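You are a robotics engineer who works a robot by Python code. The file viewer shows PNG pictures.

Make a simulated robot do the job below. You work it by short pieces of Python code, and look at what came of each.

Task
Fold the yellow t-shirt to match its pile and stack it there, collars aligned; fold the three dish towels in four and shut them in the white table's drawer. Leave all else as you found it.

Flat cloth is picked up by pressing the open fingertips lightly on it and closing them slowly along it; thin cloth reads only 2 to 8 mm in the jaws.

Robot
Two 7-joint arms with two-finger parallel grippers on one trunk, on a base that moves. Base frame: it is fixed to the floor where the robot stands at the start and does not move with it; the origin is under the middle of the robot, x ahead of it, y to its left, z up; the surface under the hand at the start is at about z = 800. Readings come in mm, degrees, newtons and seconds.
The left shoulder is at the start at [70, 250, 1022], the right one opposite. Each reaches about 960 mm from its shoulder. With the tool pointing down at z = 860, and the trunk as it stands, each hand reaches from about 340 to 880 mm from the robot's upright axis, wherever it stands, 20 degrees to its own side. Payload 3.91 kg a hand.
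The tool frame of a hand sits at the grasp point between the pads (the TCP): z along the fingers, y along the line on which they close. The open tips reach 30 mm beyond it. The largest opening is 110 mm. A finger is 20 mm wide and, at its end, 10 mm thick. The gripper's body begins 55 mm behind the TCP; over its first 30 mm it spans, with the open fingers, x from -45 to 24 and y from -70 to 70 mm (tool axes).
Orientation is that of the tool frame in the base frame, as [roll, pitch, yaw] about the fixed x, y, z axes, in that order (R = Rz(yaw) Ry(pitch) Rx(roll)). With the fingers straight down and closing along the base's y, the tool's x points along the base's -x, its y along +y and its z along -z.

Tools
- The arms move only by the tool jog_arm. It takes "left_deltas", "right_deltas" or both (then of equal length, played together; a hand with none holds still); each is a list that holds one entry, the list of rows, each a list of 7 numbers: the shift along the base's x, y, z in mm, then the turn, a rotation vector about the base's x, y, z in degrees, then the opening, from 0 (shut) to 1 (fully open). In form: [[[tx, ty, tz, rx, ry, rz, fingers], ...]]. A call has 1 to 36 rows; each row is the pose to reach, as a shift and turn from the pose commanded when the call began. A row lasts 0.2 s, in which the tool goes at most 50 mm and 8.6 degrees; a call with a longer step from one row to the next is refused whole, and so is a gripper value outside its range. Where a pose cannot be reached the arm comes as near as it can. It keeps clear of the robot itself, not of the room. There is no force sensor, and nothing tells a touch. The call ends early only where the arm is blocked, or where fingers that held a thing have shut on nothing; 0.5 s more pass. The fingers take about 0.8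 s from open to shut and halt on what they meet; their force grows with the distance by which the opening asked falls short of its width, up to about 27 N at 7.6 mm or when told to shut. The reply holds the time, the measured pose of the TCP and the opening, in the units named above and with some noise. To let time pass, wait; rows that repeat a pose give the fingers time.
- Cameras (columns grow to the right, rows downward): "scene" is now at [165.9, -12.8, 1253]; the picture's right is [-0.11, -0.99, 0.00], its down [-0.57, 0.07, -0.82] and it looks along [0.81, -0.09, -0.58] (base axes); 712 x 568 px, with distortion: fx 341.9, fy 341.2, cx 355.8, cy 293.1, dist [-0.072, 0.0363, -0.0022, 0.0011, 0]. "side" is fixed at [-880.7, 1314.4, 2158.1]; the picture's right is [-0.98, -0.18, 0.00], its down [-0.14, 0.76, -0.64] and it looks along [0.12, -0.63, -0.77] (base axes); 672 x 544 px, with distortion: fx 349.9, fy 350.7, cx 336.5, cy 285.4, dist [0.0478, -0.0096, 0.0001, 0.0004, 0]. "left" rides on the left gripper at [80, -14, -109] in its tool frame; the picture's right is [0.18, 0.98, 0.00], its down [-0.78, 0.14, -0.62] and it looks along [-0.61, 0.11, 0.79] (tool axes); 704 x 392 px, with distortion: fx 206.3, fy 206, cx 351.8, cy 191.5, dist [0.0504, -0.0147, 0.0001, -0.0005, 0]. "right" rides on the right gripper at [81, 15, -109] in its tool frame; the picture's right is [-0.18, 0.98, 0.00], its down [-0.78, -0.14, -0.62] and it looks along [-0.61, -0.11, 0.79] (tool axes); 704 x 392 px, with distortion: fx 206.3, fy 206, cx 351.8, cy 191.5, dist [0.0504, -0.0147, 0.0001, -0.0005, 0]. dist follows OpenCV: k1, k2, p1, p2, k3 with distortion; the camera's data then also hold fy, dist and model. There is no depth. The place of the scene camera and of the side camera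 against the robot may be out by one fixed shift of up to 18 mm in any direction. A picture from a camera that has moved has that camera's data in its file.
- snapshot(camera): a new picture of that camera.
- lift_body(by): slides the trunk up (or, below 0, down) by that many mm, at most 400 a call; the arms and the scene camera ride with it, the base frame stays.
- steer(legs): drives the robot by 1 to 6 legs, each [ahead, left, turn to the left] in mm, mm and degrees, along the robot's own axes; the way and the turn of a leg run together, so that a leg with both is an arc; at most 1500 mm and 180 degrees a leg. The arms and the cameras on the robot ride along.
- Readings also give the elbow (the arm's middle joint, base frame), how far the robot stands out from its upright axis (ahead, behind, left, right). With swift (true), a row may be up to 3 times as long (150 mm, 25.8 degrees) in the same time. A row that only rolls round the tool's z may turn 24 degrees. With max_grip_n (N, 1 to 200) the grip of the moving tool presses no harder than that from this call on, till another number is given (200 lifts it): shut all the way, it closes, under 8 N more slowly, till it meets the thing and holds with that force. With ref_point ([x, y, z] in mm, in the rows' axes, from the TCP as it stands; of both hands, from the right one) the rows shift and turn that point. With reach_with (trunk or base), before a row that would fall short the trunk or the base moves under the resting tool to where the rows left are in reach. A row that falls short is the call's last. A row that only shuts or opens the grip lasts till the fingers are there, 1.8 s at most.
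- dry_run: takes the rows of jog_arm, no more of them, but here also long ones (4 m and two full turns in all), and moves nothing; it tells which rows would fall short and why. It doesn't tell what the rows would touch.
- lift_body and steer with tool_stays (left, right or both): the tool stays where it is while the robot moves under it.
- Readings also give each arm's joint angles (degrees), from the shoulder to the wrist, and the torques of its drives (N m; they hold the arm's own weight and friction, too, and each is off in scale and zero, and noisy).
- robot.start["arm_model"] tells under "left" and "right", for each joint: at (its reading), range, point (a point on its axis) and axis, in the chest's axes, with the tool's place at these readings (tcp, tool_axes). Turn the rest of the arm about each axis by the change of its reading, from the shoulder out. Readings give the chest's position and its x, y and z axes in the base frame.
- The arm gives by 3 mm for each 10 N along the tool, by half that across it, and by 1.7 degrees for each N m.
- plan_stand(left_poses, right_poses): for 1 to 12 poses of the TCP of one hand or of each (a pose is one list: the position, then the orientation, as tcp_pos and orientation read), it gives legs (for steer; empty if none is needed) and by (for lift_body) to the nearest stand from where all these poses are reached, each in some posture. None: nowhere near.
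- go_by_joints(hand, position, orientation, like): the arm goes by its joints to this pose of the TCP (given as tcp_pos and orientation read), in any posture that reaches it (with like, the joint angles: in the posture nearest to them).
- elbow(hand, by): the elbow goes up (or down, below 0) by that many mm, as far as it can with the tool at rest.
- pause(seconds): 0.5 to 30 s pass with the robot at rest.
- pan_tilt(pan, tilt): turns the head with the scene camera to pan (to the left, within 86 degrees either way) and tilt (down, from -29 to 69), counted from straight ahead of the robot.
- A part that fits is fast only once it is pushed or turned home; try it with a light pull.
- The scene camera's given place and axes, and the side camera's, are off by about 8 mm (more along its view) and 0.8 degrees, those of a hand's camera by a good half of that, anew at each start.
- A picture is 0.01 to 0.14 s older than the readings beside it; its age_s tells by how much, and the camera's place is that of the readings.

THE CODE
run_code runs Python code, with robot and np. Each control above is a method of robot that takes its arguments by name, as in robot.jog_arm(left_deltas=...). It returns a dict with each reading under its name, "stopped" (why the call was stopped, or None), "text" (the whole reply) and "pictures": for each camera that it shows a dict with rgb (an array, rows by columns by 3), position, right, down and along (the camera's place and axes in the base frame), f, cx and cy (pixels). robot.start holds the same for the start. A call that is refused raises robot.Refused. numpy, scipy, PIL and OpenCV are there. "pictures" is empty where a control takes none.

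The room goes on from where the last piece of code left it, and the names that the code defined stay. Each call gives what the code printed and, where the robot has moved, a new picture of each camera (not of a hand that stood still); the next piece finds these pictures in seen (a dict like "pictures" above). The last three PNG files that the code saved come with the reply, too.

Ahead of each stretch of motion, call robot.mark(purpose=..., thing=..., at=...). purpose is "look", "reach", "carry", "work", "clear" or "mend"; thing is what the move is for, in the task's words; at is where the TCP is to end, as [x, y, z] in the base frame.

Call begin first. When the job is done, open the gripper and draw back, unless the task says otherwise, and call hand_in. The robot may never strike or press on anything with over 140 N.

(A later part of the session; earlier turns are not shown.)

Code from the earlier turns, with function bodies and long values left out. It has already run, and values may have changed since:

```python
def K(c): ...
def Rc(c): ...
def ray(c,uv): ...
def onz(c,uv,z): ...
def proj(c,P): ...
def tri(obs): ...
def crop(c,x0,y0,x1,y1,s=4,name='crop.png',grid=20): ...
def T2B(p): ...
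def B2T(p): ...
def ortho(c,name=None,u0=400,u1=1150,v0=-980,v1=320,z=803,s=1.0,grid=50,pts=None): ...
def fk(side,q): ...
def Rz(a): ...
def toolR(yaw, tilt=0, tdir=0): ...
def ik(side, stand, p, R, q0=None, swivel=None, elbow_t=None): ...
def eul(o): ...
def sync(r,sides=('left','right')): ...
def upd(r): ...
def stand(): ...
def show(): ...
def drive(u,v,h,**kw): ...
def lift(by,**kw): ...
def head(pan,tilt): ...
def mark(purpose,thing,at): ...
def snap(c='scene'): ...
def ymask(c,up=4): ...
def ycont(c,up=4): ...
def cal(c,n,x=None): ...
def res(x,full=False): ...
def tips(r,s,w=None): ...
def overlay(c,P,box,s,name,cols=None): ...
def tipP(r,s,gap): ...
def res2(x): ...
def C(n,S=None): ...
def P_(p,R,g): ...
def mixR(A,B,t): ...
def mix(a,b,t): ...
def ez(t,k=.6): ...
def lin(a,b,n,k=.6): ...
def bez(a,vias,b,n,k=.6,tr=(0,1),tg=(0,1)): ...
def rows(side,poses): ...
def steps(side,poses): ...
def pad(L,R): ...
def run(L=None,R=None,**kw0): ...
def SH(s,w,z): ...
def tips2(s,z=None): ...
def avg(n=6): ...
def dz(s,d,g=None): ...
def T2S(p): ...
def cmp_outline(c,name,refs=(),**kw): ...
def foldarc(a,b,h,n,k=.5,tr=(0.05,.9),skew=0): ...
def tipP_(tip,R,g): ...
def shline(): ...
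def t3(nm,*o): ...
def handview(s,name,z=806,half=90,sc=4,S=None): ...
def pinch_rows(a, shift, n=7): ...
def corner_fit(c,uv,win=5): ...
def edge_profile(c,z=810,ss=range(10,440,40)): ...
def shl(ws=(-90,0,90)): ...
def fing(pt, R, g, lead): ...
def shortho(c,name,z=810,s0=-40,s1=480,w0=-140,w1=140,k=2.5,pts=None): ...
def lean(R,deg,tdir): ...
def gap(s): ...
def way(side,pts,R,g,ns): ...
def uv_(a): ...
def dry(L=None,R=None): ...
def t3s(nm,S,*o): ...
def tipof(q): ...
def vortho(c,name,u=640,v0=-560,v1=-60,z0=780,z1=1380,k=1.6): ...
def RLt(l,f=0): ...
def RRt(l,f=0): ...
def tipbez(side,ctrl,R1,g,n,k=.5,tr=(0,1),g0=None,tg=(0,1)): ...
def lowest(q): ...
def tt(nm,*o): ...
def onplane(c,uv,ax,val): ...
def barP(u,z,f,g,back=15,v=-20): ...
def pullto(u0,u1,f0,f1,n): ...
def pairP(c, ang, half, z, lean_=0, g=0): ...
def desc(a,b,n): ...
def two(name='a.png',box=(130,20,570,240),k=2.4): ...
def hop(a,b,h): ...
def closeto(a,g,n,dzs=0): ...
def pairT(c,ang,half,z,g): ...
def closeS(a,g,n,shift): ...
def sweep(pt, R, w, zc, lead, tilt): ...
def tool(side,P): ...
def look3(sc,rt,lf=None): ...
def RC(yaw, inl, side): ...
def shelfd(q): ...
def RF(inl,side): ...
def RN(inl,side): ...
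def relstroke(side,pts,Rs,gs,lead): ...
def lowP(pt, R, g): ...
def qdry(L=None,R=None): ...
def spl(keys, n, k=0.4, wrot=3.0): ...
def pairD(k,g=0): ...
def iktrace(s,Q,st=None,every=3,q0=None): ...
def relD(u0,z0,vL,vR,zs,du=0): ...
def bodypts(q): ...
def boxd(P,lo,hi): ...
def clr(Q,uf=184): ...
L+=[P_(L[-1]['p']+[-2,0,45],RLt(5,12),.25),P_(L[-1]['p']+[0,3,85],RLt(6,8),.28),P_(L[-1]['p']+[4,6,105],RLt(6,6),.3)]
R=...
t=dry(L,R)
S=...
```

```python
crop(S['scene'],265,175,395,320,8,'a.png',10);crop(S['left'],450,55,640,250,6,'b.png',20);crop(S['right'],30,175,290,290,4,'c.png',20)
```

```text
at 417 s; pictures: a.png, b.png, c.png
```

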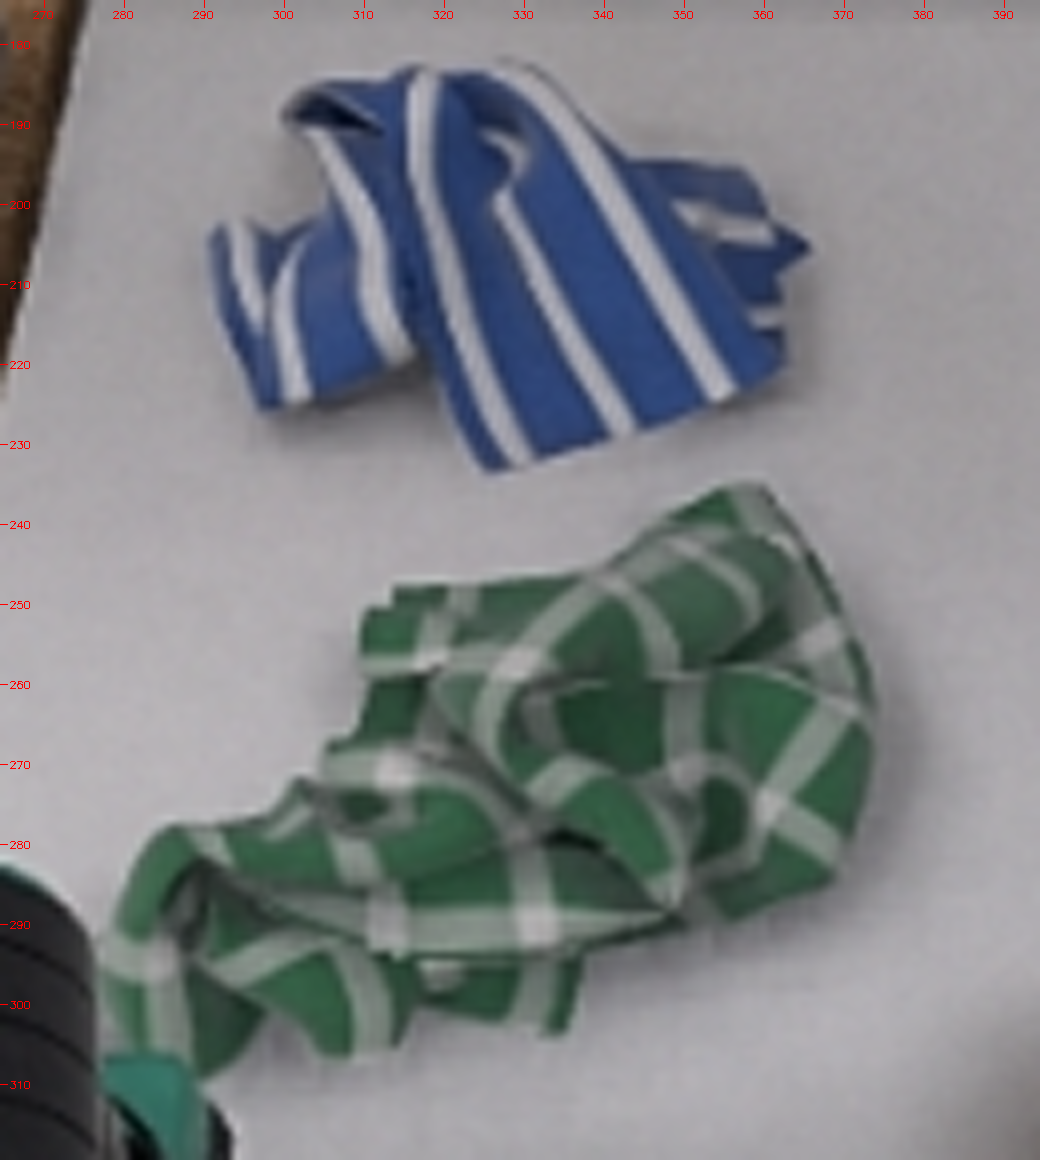

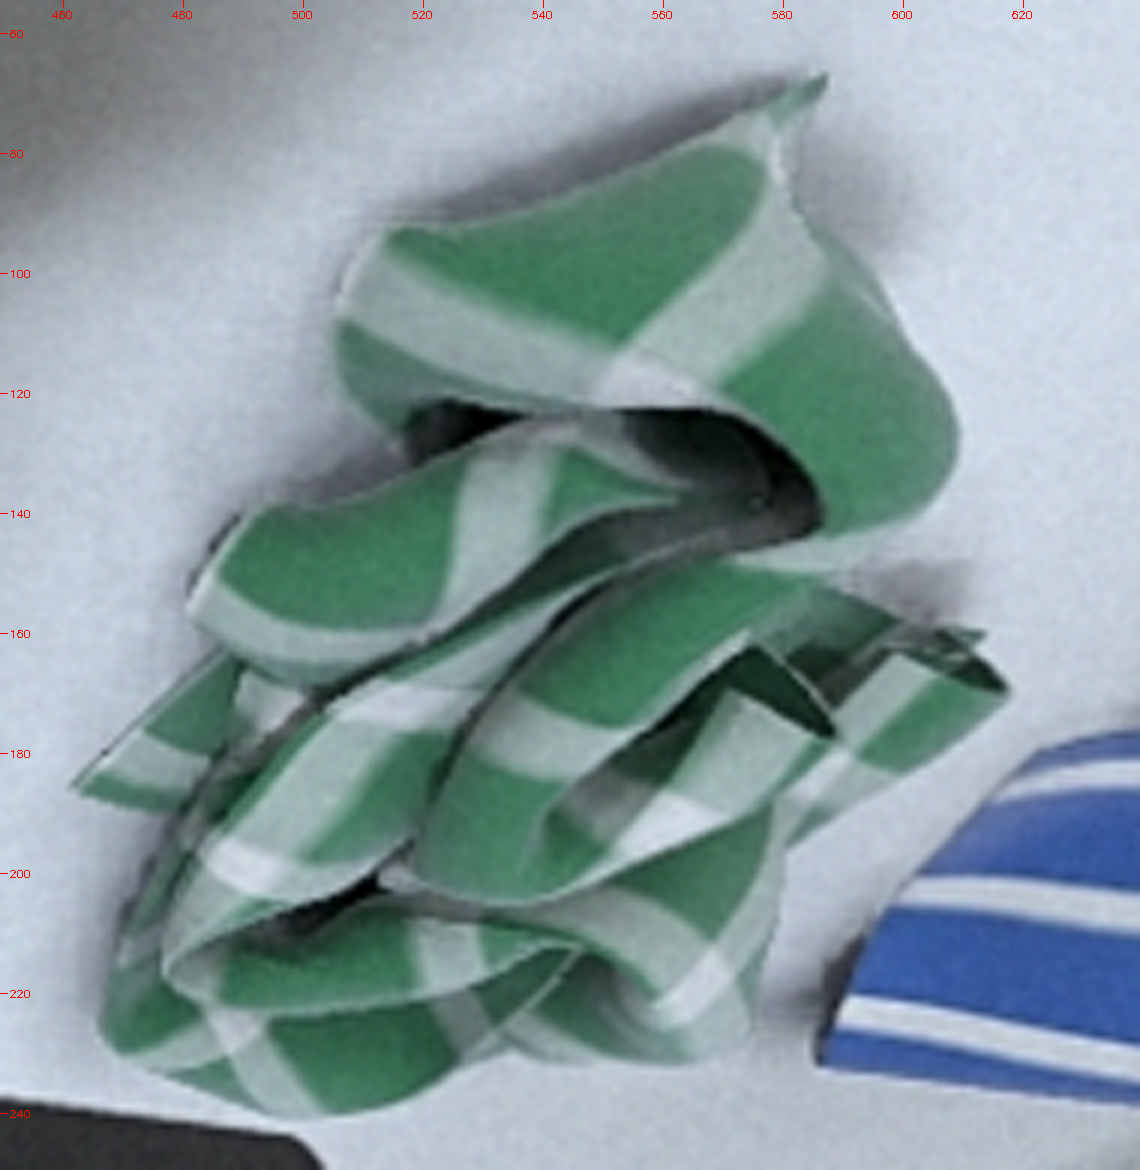

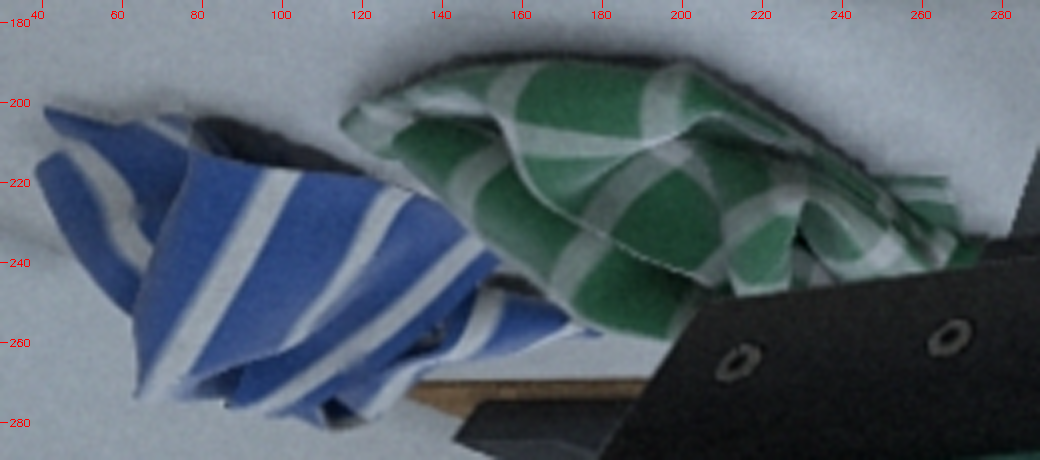

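```python
A_=t3s('A',S,('scene',(335.3,304)),('left',(461.7,186)),('right',(266.5,218.7)))
t3s('A sl',S,('scene',(335.3,304)),('left',(461.7,186)))
B_=t3s('B?',S,('scene',(275.3,291)),('left',(587.3,66.5)))
t3s('C',S,('scene',(313.5,247.7)),('left',(613.7,159.7)))
cl=C('left',S);cs=C('scene',S);cr=C('right',S)
print('A on 804',onplane(cl,(461.7,186),2,804).round(1),onplane(cs,(335.3,304),2,804).round(1),onplane(cr,(266.5,218.7),2,804).round(1))
for nm,uv in[('edge1 end',(316,300)),('edge2 end',(337.3,293.5)),('bulk mid',(325,293.8))]: print(nm,onplane(cs,uv,2,804).round(1))
for z in(805,820,835,850): print(z,onplane(cl,(587.3,66.5),2,z).round(1))
ortho(cs,'a.png',u0=540,u1=860,v0=-100,v1=240,z=806,s=3.2)
sd=snap('side');crop(sd,55,235,125,290,14,'b.png',10)
```

```text
A [597.1  22.5 805. ] [2.4 0.9 3.2]
A sl [589.6  25.9 810.5] [0.7 1.4]
B? [632.  177.1 802.4] [0.1 0.3]
C [773.1  89.7 809.3] [0.4 1.1]
A on 804 [598.7  20.  804. ] [591.9  25.6 804. ] [604.6  24.4 804. ]
edge1 end [603.8  73.3 804. ]
edge2 end [623.2  21.4 804. ]
bulk mid [622.4  51.9 804. ]
805 [628.6 177.2 805. ]
820 [610.5 178.6 820. ]
835 [592.4 180.  835. ]
850 [574.3 181.4 850. ]
at 417 s; pictures: a.png, b.png
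```

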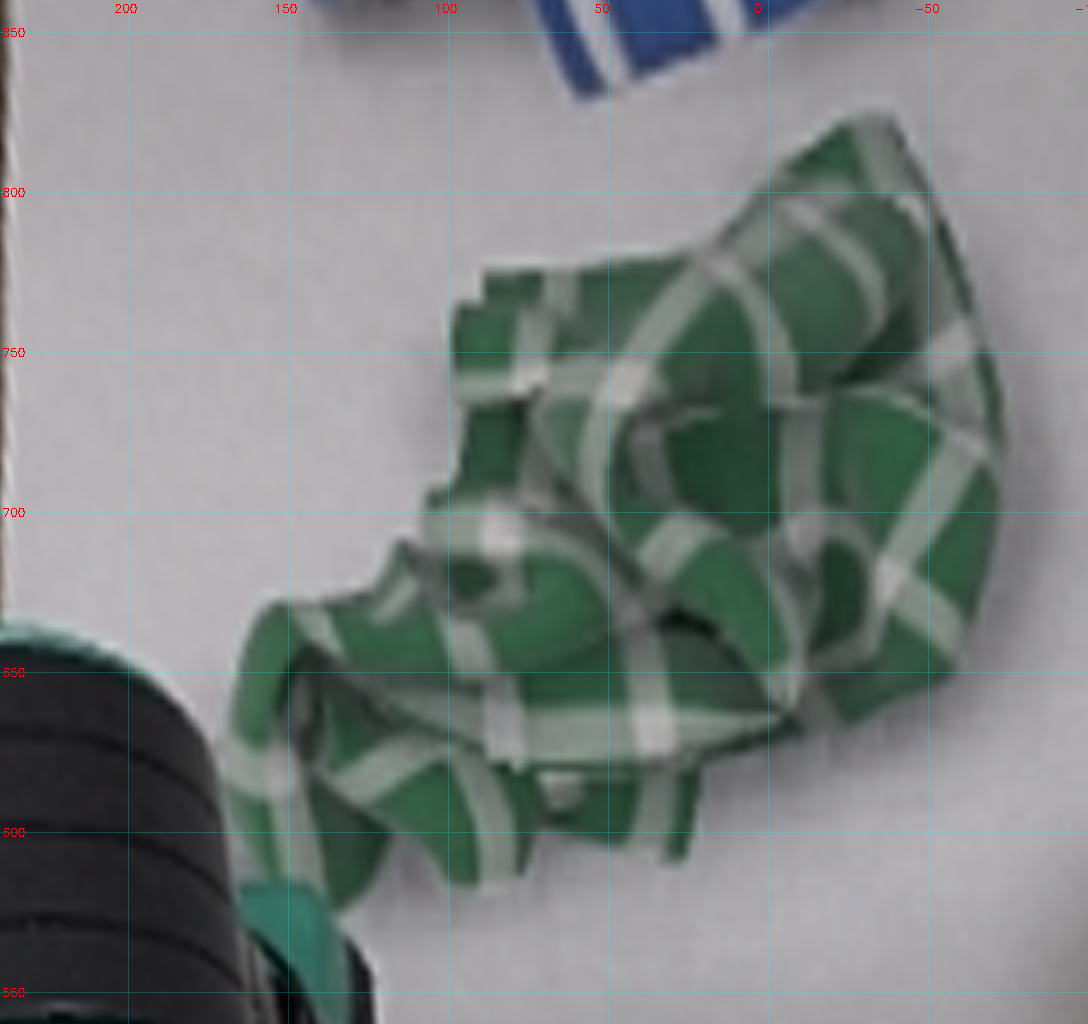

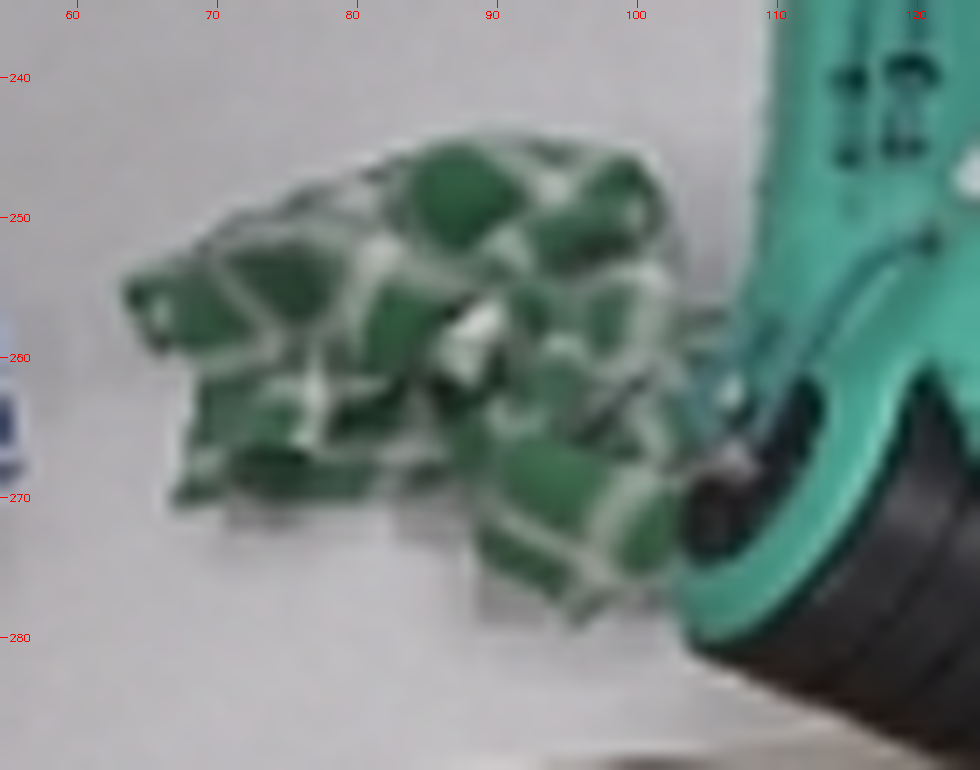

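```python
def RFy(yaw,inl,side): return lean(lean(toolR(yaw,0,0),inl,180),side,-90)
def RNy(yaw,inl,side): return lean(lean(toolR(yaw,0,0),inl,0),side,-90)
stL=(83,-101,0,1295)
seq=[((716,-100,1296),15,62),((716,-224,1161),15,58),((716,-362,1002),15,50),((720,-270,950),15,35),((723,-152,817),15,16)]
for yaw in(0,-90,180,90):
    print('left yaw',yaw)
    q=np.array([80,0,-110,60,120,-80,{0:30,-90:-60,180:-150,90:120}[yaw]],float)
    for p,i,s in seq[::-1]:
        P=tipP_(p,RFy(yaw,i,s),0);q,e,el=ik('left',stL,P['p'],P['R'],q);print('  ',p,q.round(0),round(e,1),el.round(0),round(shelfd(P)))
seq=[((422,-100,1306),5,30),((422,-224,1161),5,25),((422,-362,1002),5,20),((425,-270,950),5,20),((431,-120,815),4,22)]
for yaw in(0,90,180):
    print('right yaw',yaw)
    q=np.array([81,-3,-128,107,75,-79,116-yaw],float)
    for p,i,s in seq[::-1]:
        P=tipP_(p,RNy(yaw,i,s),0);q,e,el=ik('right',stL,P['p'],P['R'],q);print('  ',p,q.round(0),round(e,1),el.round(0))
```

```text
left yaw 0
   (723, -152, 817) [  74.    1. -111.   47.  117.  -65.   35.] 0.0 [ 541.  139. 1182.] 487
   (720, -270, 950) [ 79.  -0. -99.  52. 124. -62.  35.] 0.0 [ 548.  129. 1215.] 380
   (716, -362, 1002) [ 76.  -7. -91.  46. 129. -58.  28.] 0.0 [ 540.   82. 1199.] 358
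   (716, -224, 1161) [ 83.  17. -83.  72. 134. -61.  33.] 0.0 [ 543.  246. 1255.] 208
   (716, -100, 1296) [ 90.  30. -76.  77. 142. -72.  35.] 0.0 [ 512.  334. 1305.] 80
left yaw -90
   (723, -152, 817) [  74.    1. -111.   47.  117.  -65.  -55.] 0.0 [ 541.  139. 1182.] 487
   (720, -270, 950) [ 79.  -0. -99.  52. 124. -62. -55.] 0.0 [ 548.  129. 1215.] 380
   (716, -362, 1002) [ 76.  -7. -91.  46. 129. -58. -62.] 0.0 [ 540.   82. 1199.] 360
   (716, -224, 1161) [ 83.  17. -83.  72. 134. -61. -57.] 0.0 [ 543.  246. 1256.] 222
   (716, -100, 1296) [ 90.  30. -76.  77. 142. -72. -55.] 0.0 [ 512.  334. 1305.] 98
left yaw 180
   (723, -152, 817) [  74.    1. -111.   47.  117.  -65. -145.] 0.0 [ 541.  140. 1182.] 487
   (720, -270, 950) [  79.   -0.  -99.   52.  124.  -62. -145.] 0.0 [ 548.  129. 1215.] 380
   (716, -362, 1002) [  76.   -7.  -91.   46.  129.  -58. -152.] 0.0 [ 540.   82. 1199.] 358
   (716, -224, 1161) [  83.   17.  -83.   72.  134.  -61. -147.] 0.0 [ 543.  246. 1256.] 208
   (716, -100, 1296) [  90.   30.  -76.   77.  142.  -72. -145.] 0.0 [ 512.  334. 1305.] 80
left yaw 90
   (723, -152, 817) [  74.    1. -111.   47.  117.  -65.  125.] 0.0 [ 541.  140. 1182.] 487
   (720, -270, 950) [ 79.  -0. -99.  52. 124. -62. 125.] 0.0 [ 548.  129. 1215.] 374
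   (716, -362, 1002) [ 76.  -7. -91.  46. 129. -58. 118.] 0.0 [ 540.   82. 1199.] 331
   (716, -224, 1161) [ 83.  17. -83.  72. 134. -61. 123.] 0.0 [ 543.  246. 1255.] 181
   (716, -100, 1296) [ 90.  30. -76.  77. 142. -72. 125.] 0.0 [ 512.  334. 1305.] 53
right yaw 0
   (431, -120, 815) [  81.   -3. -128.  107.   75.  -79.  116.] 0.0 [ 549. -316. 1224.]
   (425, -270, 950) [ 100.   22. -129.  136.   74.  -79.  114.] 0.0 [ 530. -484. 1351.]
   (422, -362, 1002) [ 118.   34. -142.  144.   76.  -72.  103.] 7.3 [ 461. -565. 1443.]
   (422, -224, 1161) [ 131.   17. -112.  134.  116.  -84.  101.] 0.0 [ 455. -448. 1545.]
   (422, -100, 1306) [ 139.    2.  -98.  109.  134. -102.   94.] 0.0 [ 421. -346. 1597.]
right yaw 90
   (431, -120, 815) [  81.   -3. -128.  107.   75.  -79.   26.] 0.0 [ 549. -316. 1224.]
   (425, -270, 950) [ 100.   22. -129.  136.   74.  -79.   24.] 0.0 [ 530. -485. 1351.]
   (422, -362, 1002) [ 118.   34. -142.  144.   76.  -72.   13.] 7.3 [ 461. -565. 1443.]
   (422, -224, 1161) [ 131.   17. -112.  134.  116.  -84.   11.] 0.0 [ 455. -448. 1545.]
   (422, -100, 1306) [ 139.    2.  -98.  109.  134. -102.    4.] 0.0 [ 421. -346. 1597.]
right yaw 180
   (431, -120, 815) [  81.   -3. -128.  107.   75.  -79.  -64.] 0.0 [ 549. -316. 1224.]
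   (425, -270, 950) [ 100.   22. -129.  136.   74.  -79.  -66.] 0.0 [ 530. -485. 1351.]
   (422, -362, 1002) [ 118.   34. -142.  144.   76.  -72.  -77.] 7.3 [ 461. -565. 1443.]
   (422, -224, 1161) [ 131.   17. -112.  134.  116.  -84.  -79.] 0.0 [ 455. -448. 1545.]
   (422, -100, 1306) [ 139.    2.  -98.  109.  134. -102.  -86.] 0.0 [ 421. -346. 1597.]
at 417 s; pictures: none, as the robot has not moved
```

```python
L=tipbez('left',[(500,130,905),(622,182,895),(622,182,880)],RLt(10,5),.38,9,.5)
t=dry(L,None)
if 'every row' in t:
    mark('reach','green dish towel',L[-1]['p']);run(L,None);show()
    S2={n:snap(n) for n in('scene','left')}
    crop(S2['left'],240,20,480,230,5,'a.png',20)
```

```text
left rows 9 maxstep [40.   0.5]
every row is in reach
t 419.7 stopped None stand [ -17.4  -14.5   -0.3 1296.2] out [680.0, 290.0, 580.0, 580.0]
  left tcp [619.3 187.7 909.8] cmd [619.4 187.2 909.4] w 42.5 elb [ 339.  480. 1153.] q [ 62.  41. -78.  90.  72. -72. -43.] tq [22.   2.9 12.3  2.7 -0.2  0.   0.1]
  right tcp [ 412.6 -149.7  905.7] cmd [ 412.4 -150.1  905.1] w 33.5 elb [ 370. -513. 1261.] q [  85.   40. -121.  124.   59.  -55.    3.] tq [16.3 -1.3  9.3  5.   0.  -0.1 -0.2]
at 420 s; pictures: scene, left, side, a.png
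```

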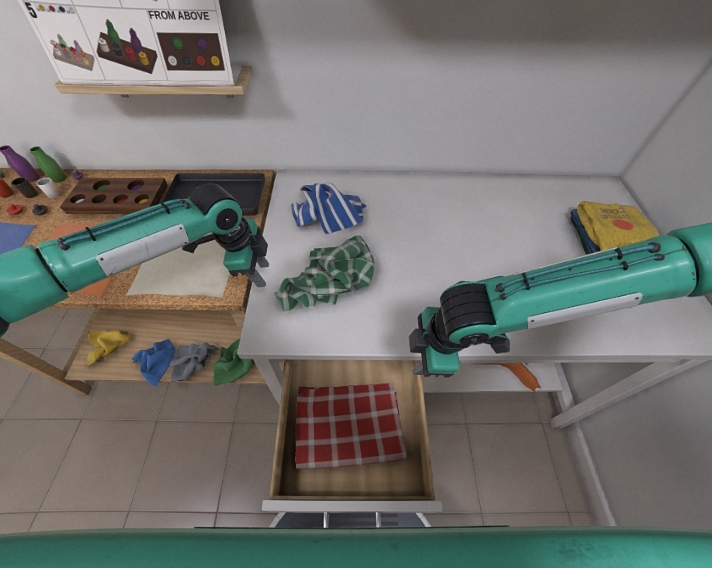

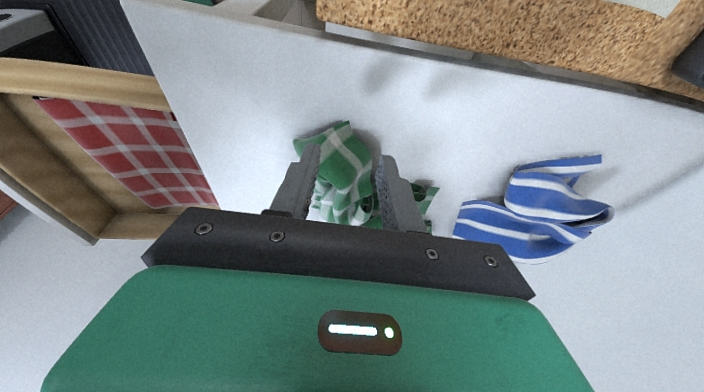

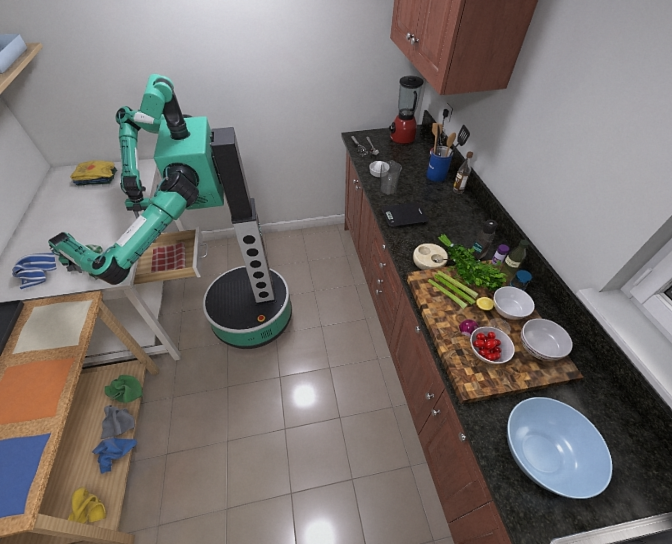

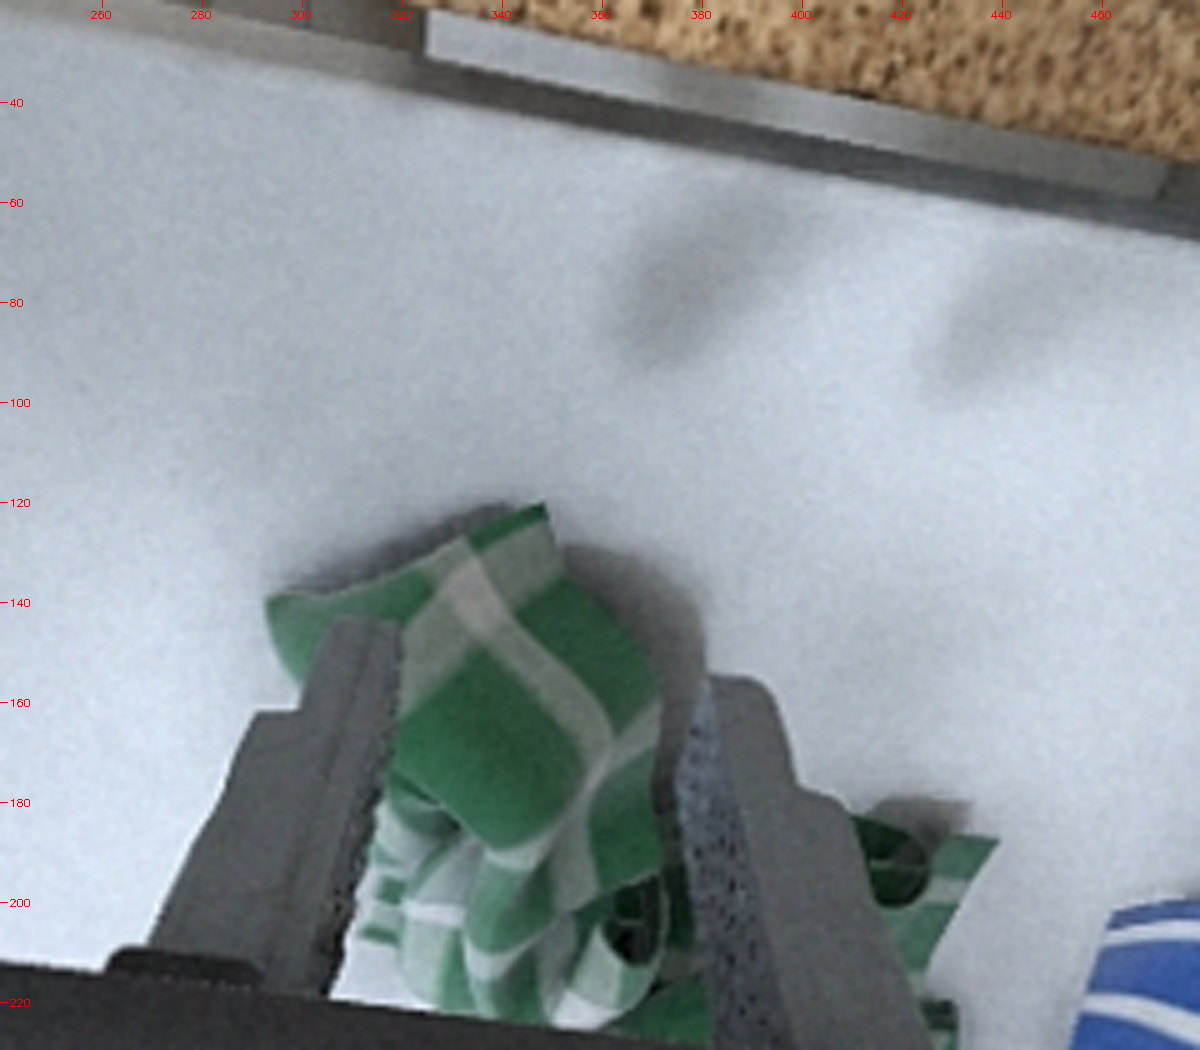

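```python
c1=C('left',S);c2=C('left',S2);cs=C('scene',S2)
tt('B',(c1,(587.3,66.5)),(c2,(348.5,120)))
tt('foot',(c1,(514,93)),(c2,(293,139.5)))
tt('stripe end',(c1,(570,76.5)),(c2,(331,128)))
tt('X1',(c1,(578,82)),(c2,(334,139)))
for uv in[(352,133),(365,145),(331,128),(293,139.5)]: print(uv,onplane(c2,uv,2,806).round(1),onplane(c2,uv,2,820).round(1))
crop(S2['scene'],265,265,325,320,16,'a.png',10);crop(S2['left'],280,105,390,215,9,'b.png',10)
```

```text
B [627.6 176.3 807. ] [1.7 1.4]
foot [571.7 146.9 810.9] [1.4 1.2]
stripe end [610.6 168.  813.6] [0.9 0.8]
X1 [613.4 164.8 823.6] [3.7 3.2]
(352, 133) [634.8 159.3 806. ] [632.3 168.5 820. ]
(365, 145) [652.7 145.5 806. ] [648.9 155.7 820. ]
(331, 128) [611.3 162.3 806. ] [610.5 171.2 820. ]
(293, 139.5) [571.3 141.8 806. ] [573.4 152.2 820. ]
at 420 s; pictures: a.png, b.png
```

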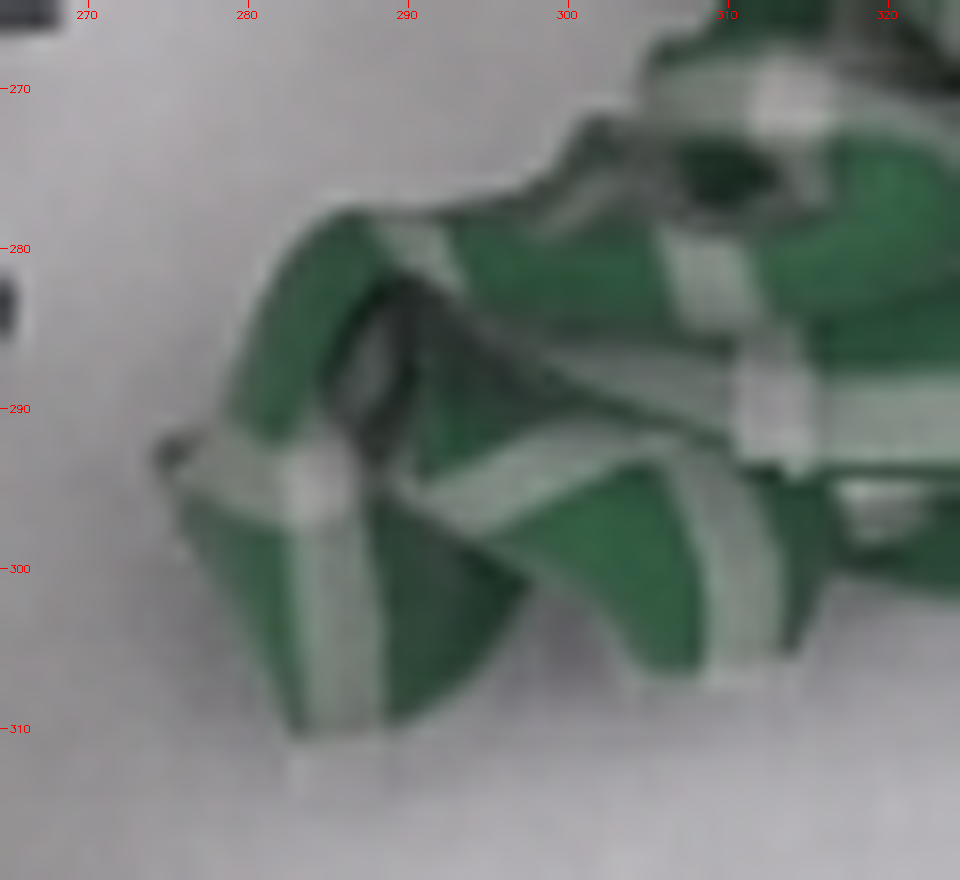

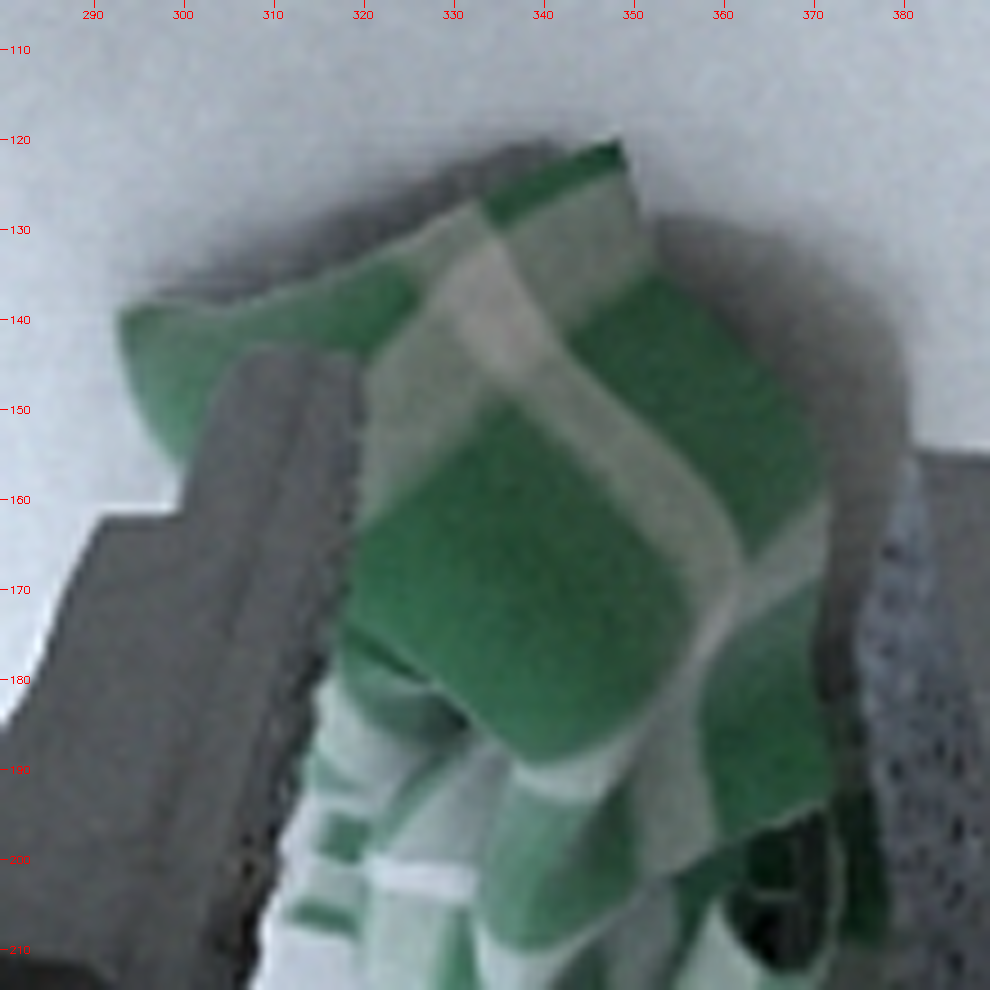

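```python
L=tipbez('left',[(612,120,890),(604,46,885),(604,46,865)],toolR(-165,0,0),.33,11,.4)
t=dry(L,None)
if 'every row' in t:
    mark('reach','green dish towel',L[-1]['p']);run(L,None);show()
    S3={n:snap(n) for n in('scene','left')}
    crop(S3['left'],250,40,470,230,5,'a.png',20)
    ortho(C('left',S3),'b.png',u0=550,u1=690,v0=-30,v1=130,z=805,s=6,grid=10,pts=tips2('left'))
```

```text
left rows 11 maxstep [19.4  7.9]
every row is in reach
t 423.0 stopped None stand [ -17.4  -14.5   -0.3 1296.7] out [720.0, 290.0, 450.0, 580.0]
  left tcp [603.6  46.7 895.8] cmd [604.  46. 895.] w 36.7 elb [ 414.  359. 1165.] q [  70.   21.  -91.   82.   72.  -79. -103.] tq [25.3 -0.2 12.3  2.6 -0.1 -0.2  0.1]
  right tcp [ 412.5 -150.1  905.8] cmd [ 412.4 -150.1  905.1] w 33.5 elb [ 370. -513. 1261.] q [  85.   40. -121.  124.   59.  -55.    3.] tq [16.5 -1.1  9.   4.9  0.  -0.2 -0.1]
at 423 s; pictures: scene, left, side, a.png, b.png
```

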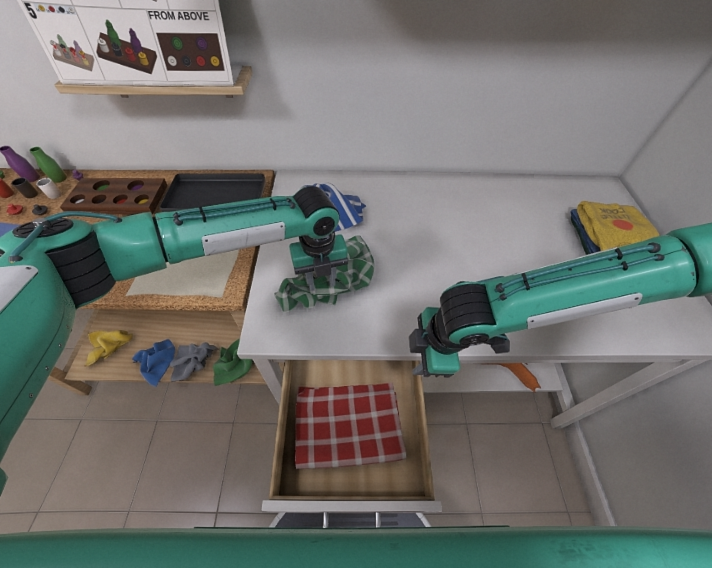

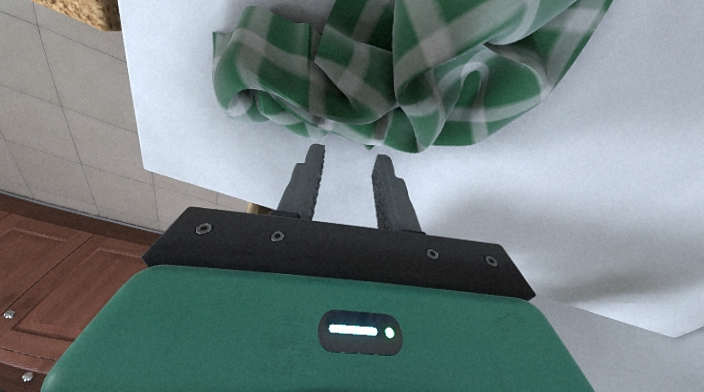

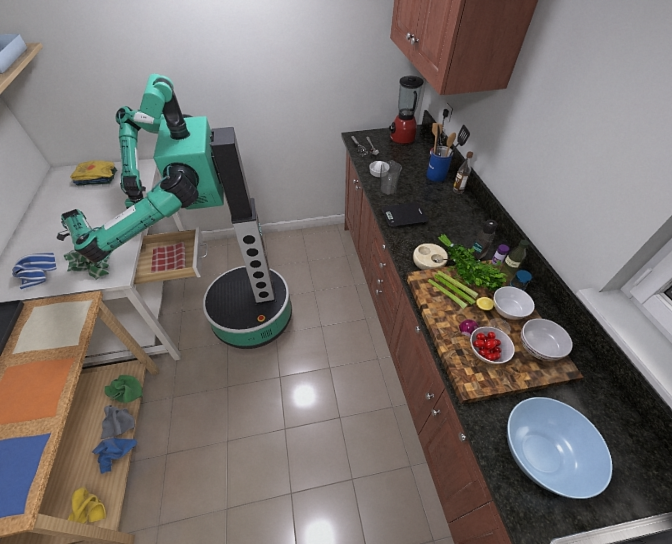

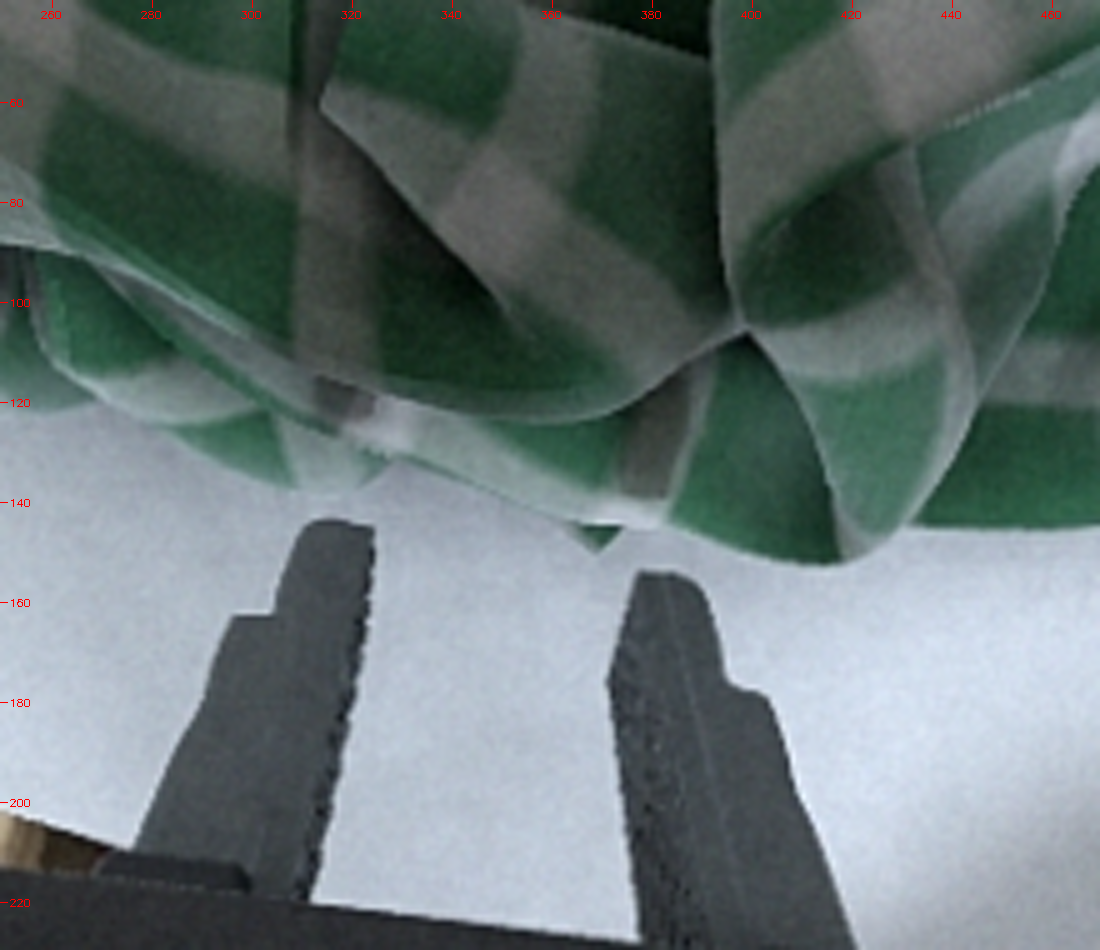

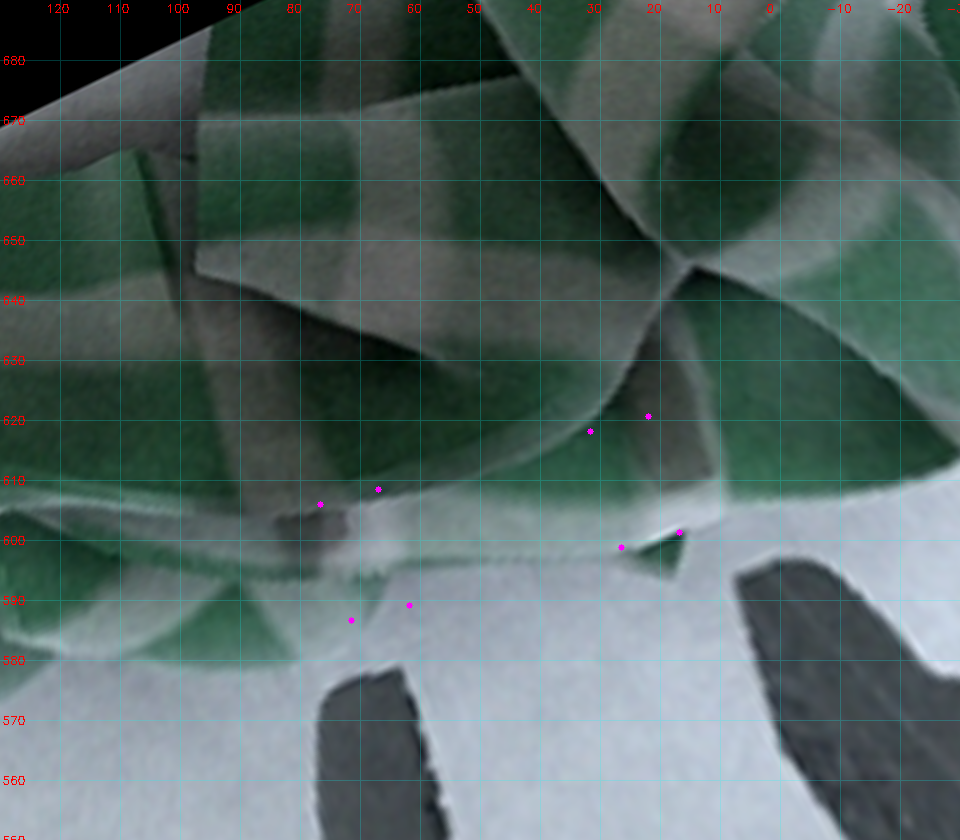

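```python
Ra=toolR(-191,0,0);g=.31
L=tipbez('left',[(590,42,860),(586,39,835),(588,39,814)],Ra,g,5,.4)
L+=[tipP_(p,Ra,g) for p in[(598,40,811),(615,40,811),(629,39,812),(622,41,811),(613,42,808)]]
t=dry(L,None)
if 'every row' in t:
    mark('reach','green dish towel',L[-1]['p']);run(L,None);show()
    S3={n:snap(n) for n in('scene','left')}
    crop(S3['left'],250,60,470,230,5,'a.png',20);crop(S3['scene'],285,265,365,320,12,'b.png',10)
```

```text
left rows 10 maxstep [17.   5.9]
every row is in reach
t 425.5 stopped None stand [ -17.4  -14.5   -0.3 1296.7] out [740.0, 290.0, 430.0, 580.0]
  left tcp [613.1  42.6 838.4] cmd [613.  42. 838.] w 33.5 elb [ 413.  337. 1143.] q [  67.   18.  -94.   74.   71.  -73. -132.] tq [24.9 -0.7 11.3  2.6 -0.3 -0.1  0.1]
  right tcp [ 412.5 -150.2  905.8] cmd [ 412.4 -150.1  905.1] w 33.5 elb [ 370. -513. 1261.] q [  85.   40. -121.  124.   59.  -55.    3.] tq [16.6 -1.1  8.5  4.8  0.1 -0.1 -0.2]
at 425 s; pictures: scene, left, side, a.png, b.png
```

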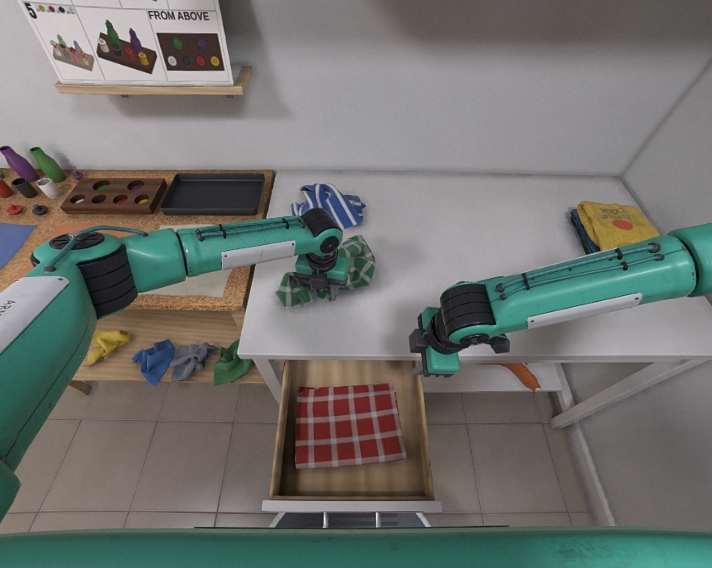

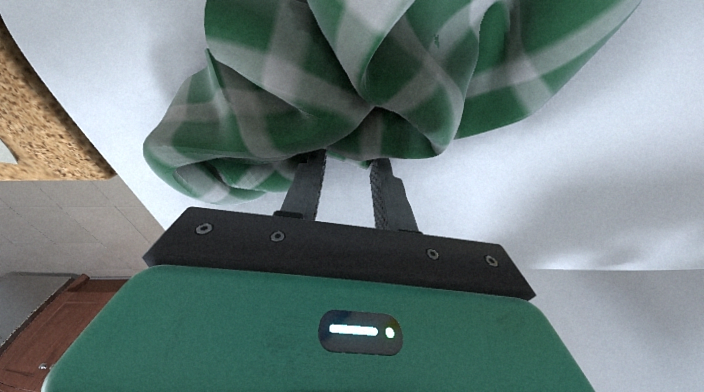

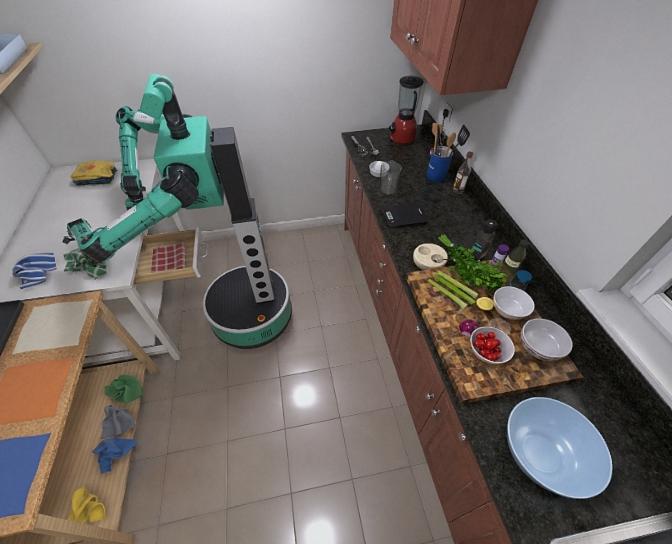

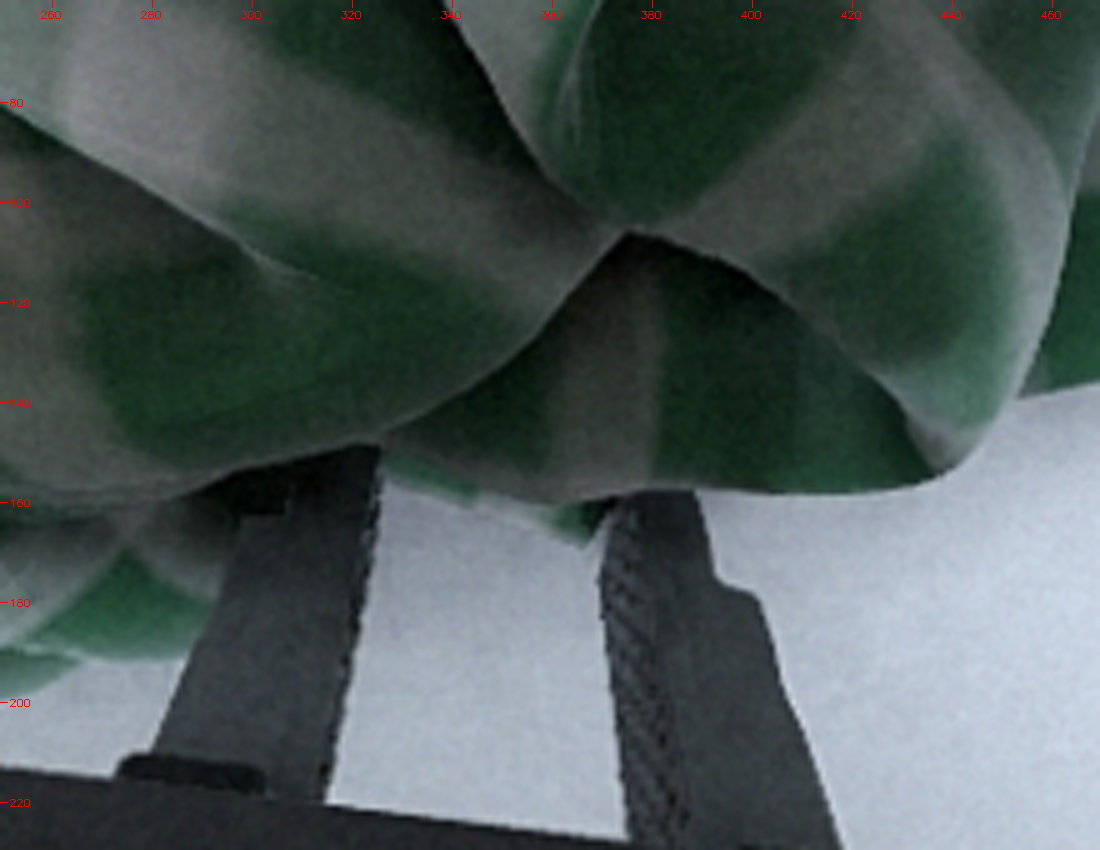

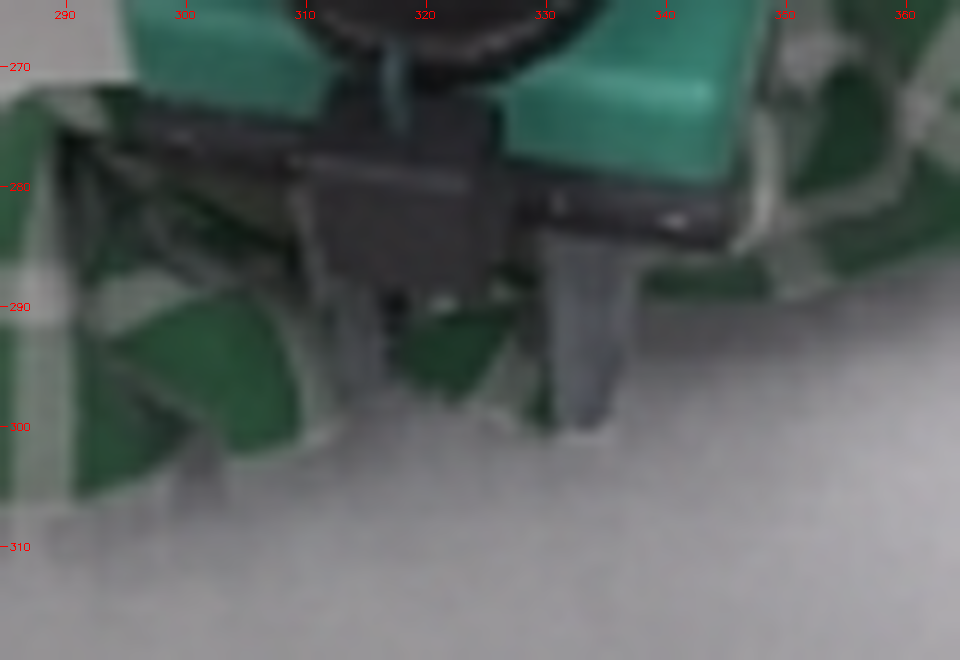

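```python
cl=C('left',S3);cs=C('scene',S3)
for nm,uv in[('A',(367,168.5)),('e1',(327,155.5)),('e2',(373,160))]:
    P=onplane(cl,uv,2,805);print(nm,P.round(1),tool('left',P))
for nm,uv in[('A',(330,300.5)),('e1',(318,296.5)),('bulk',(340,289.5)),('bulk',(325,289))]:
    P=onplane(cs,uv,2,805);print(nm,P.round(1),tool('left',P))
print(tips2('left').round(1))
print(proj(cs,T2B(tips2('left'))).round(1))
```

```text
A [605.  28. 805.] [-5.1 15.9 33.4]
e1 [617.2  59.8 805. ] [  0.8 -17.6  33.4]
e2 [612.9  23.5 805. ] [ 3.5 18.8 33.4]
A [601.9  38.1 805. ] [-10.1   6.6  33.4]
e1 [613.8  68.1 805. ] [ -4.  -25.1  33.4]
bulk [635.  14. 805.] [27.  23.9 33.4]
bulk [636.7  51.7 805. ] [ 21.4 -13.3  33.4]
[[606.4  61.  808.4]
 [626.1  57.2 808.4]
 [608.3  70.8 808.4]
 [627.9  67.  808.4]
 [600.1  28.1 808.4]
 [619.7  24.3 808.4]
 [598.2  18.3 808.4]
 [617.8  14.5 808.4]]
[[320.7 298.2]
 [322.6 291.7]
 [316.7 297.6]
 [318.6 291. ]
 [334.  300.3]
 [335.8 293.7]
 [338.  301. ]
 [339.7 294.4]]
at 425 s; pictures: none, as the robot has not moved
```

```python
Rb=lean(toolR(-193,0,0),2,90)
yin=Rb[:,1]*np.sign(Rb[1,1]);yin[2]=0
a=tipP_((616,51,799.5),Rb,.31)
L=[tipP_((614,46,809),mixR(Ra,Rb,.5),.31),tipP_((616,51,807),Rb,.31),tipP_((616,51,802),Rb,.31),a]
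mark('reach','green dish towel',a['p']);run(L,None);print('gap',gap('left'))
S3={n:snap(n) for n in('scene','left')}
crop(S3['left'],290,120,430,220,7,'a.png',20);crop(S3['scene'],285,265,365,320,12,'b.png',10)
```

```text
gap 3.2
at 427 s; pictures: scene, left, side, a.png, b.png
```

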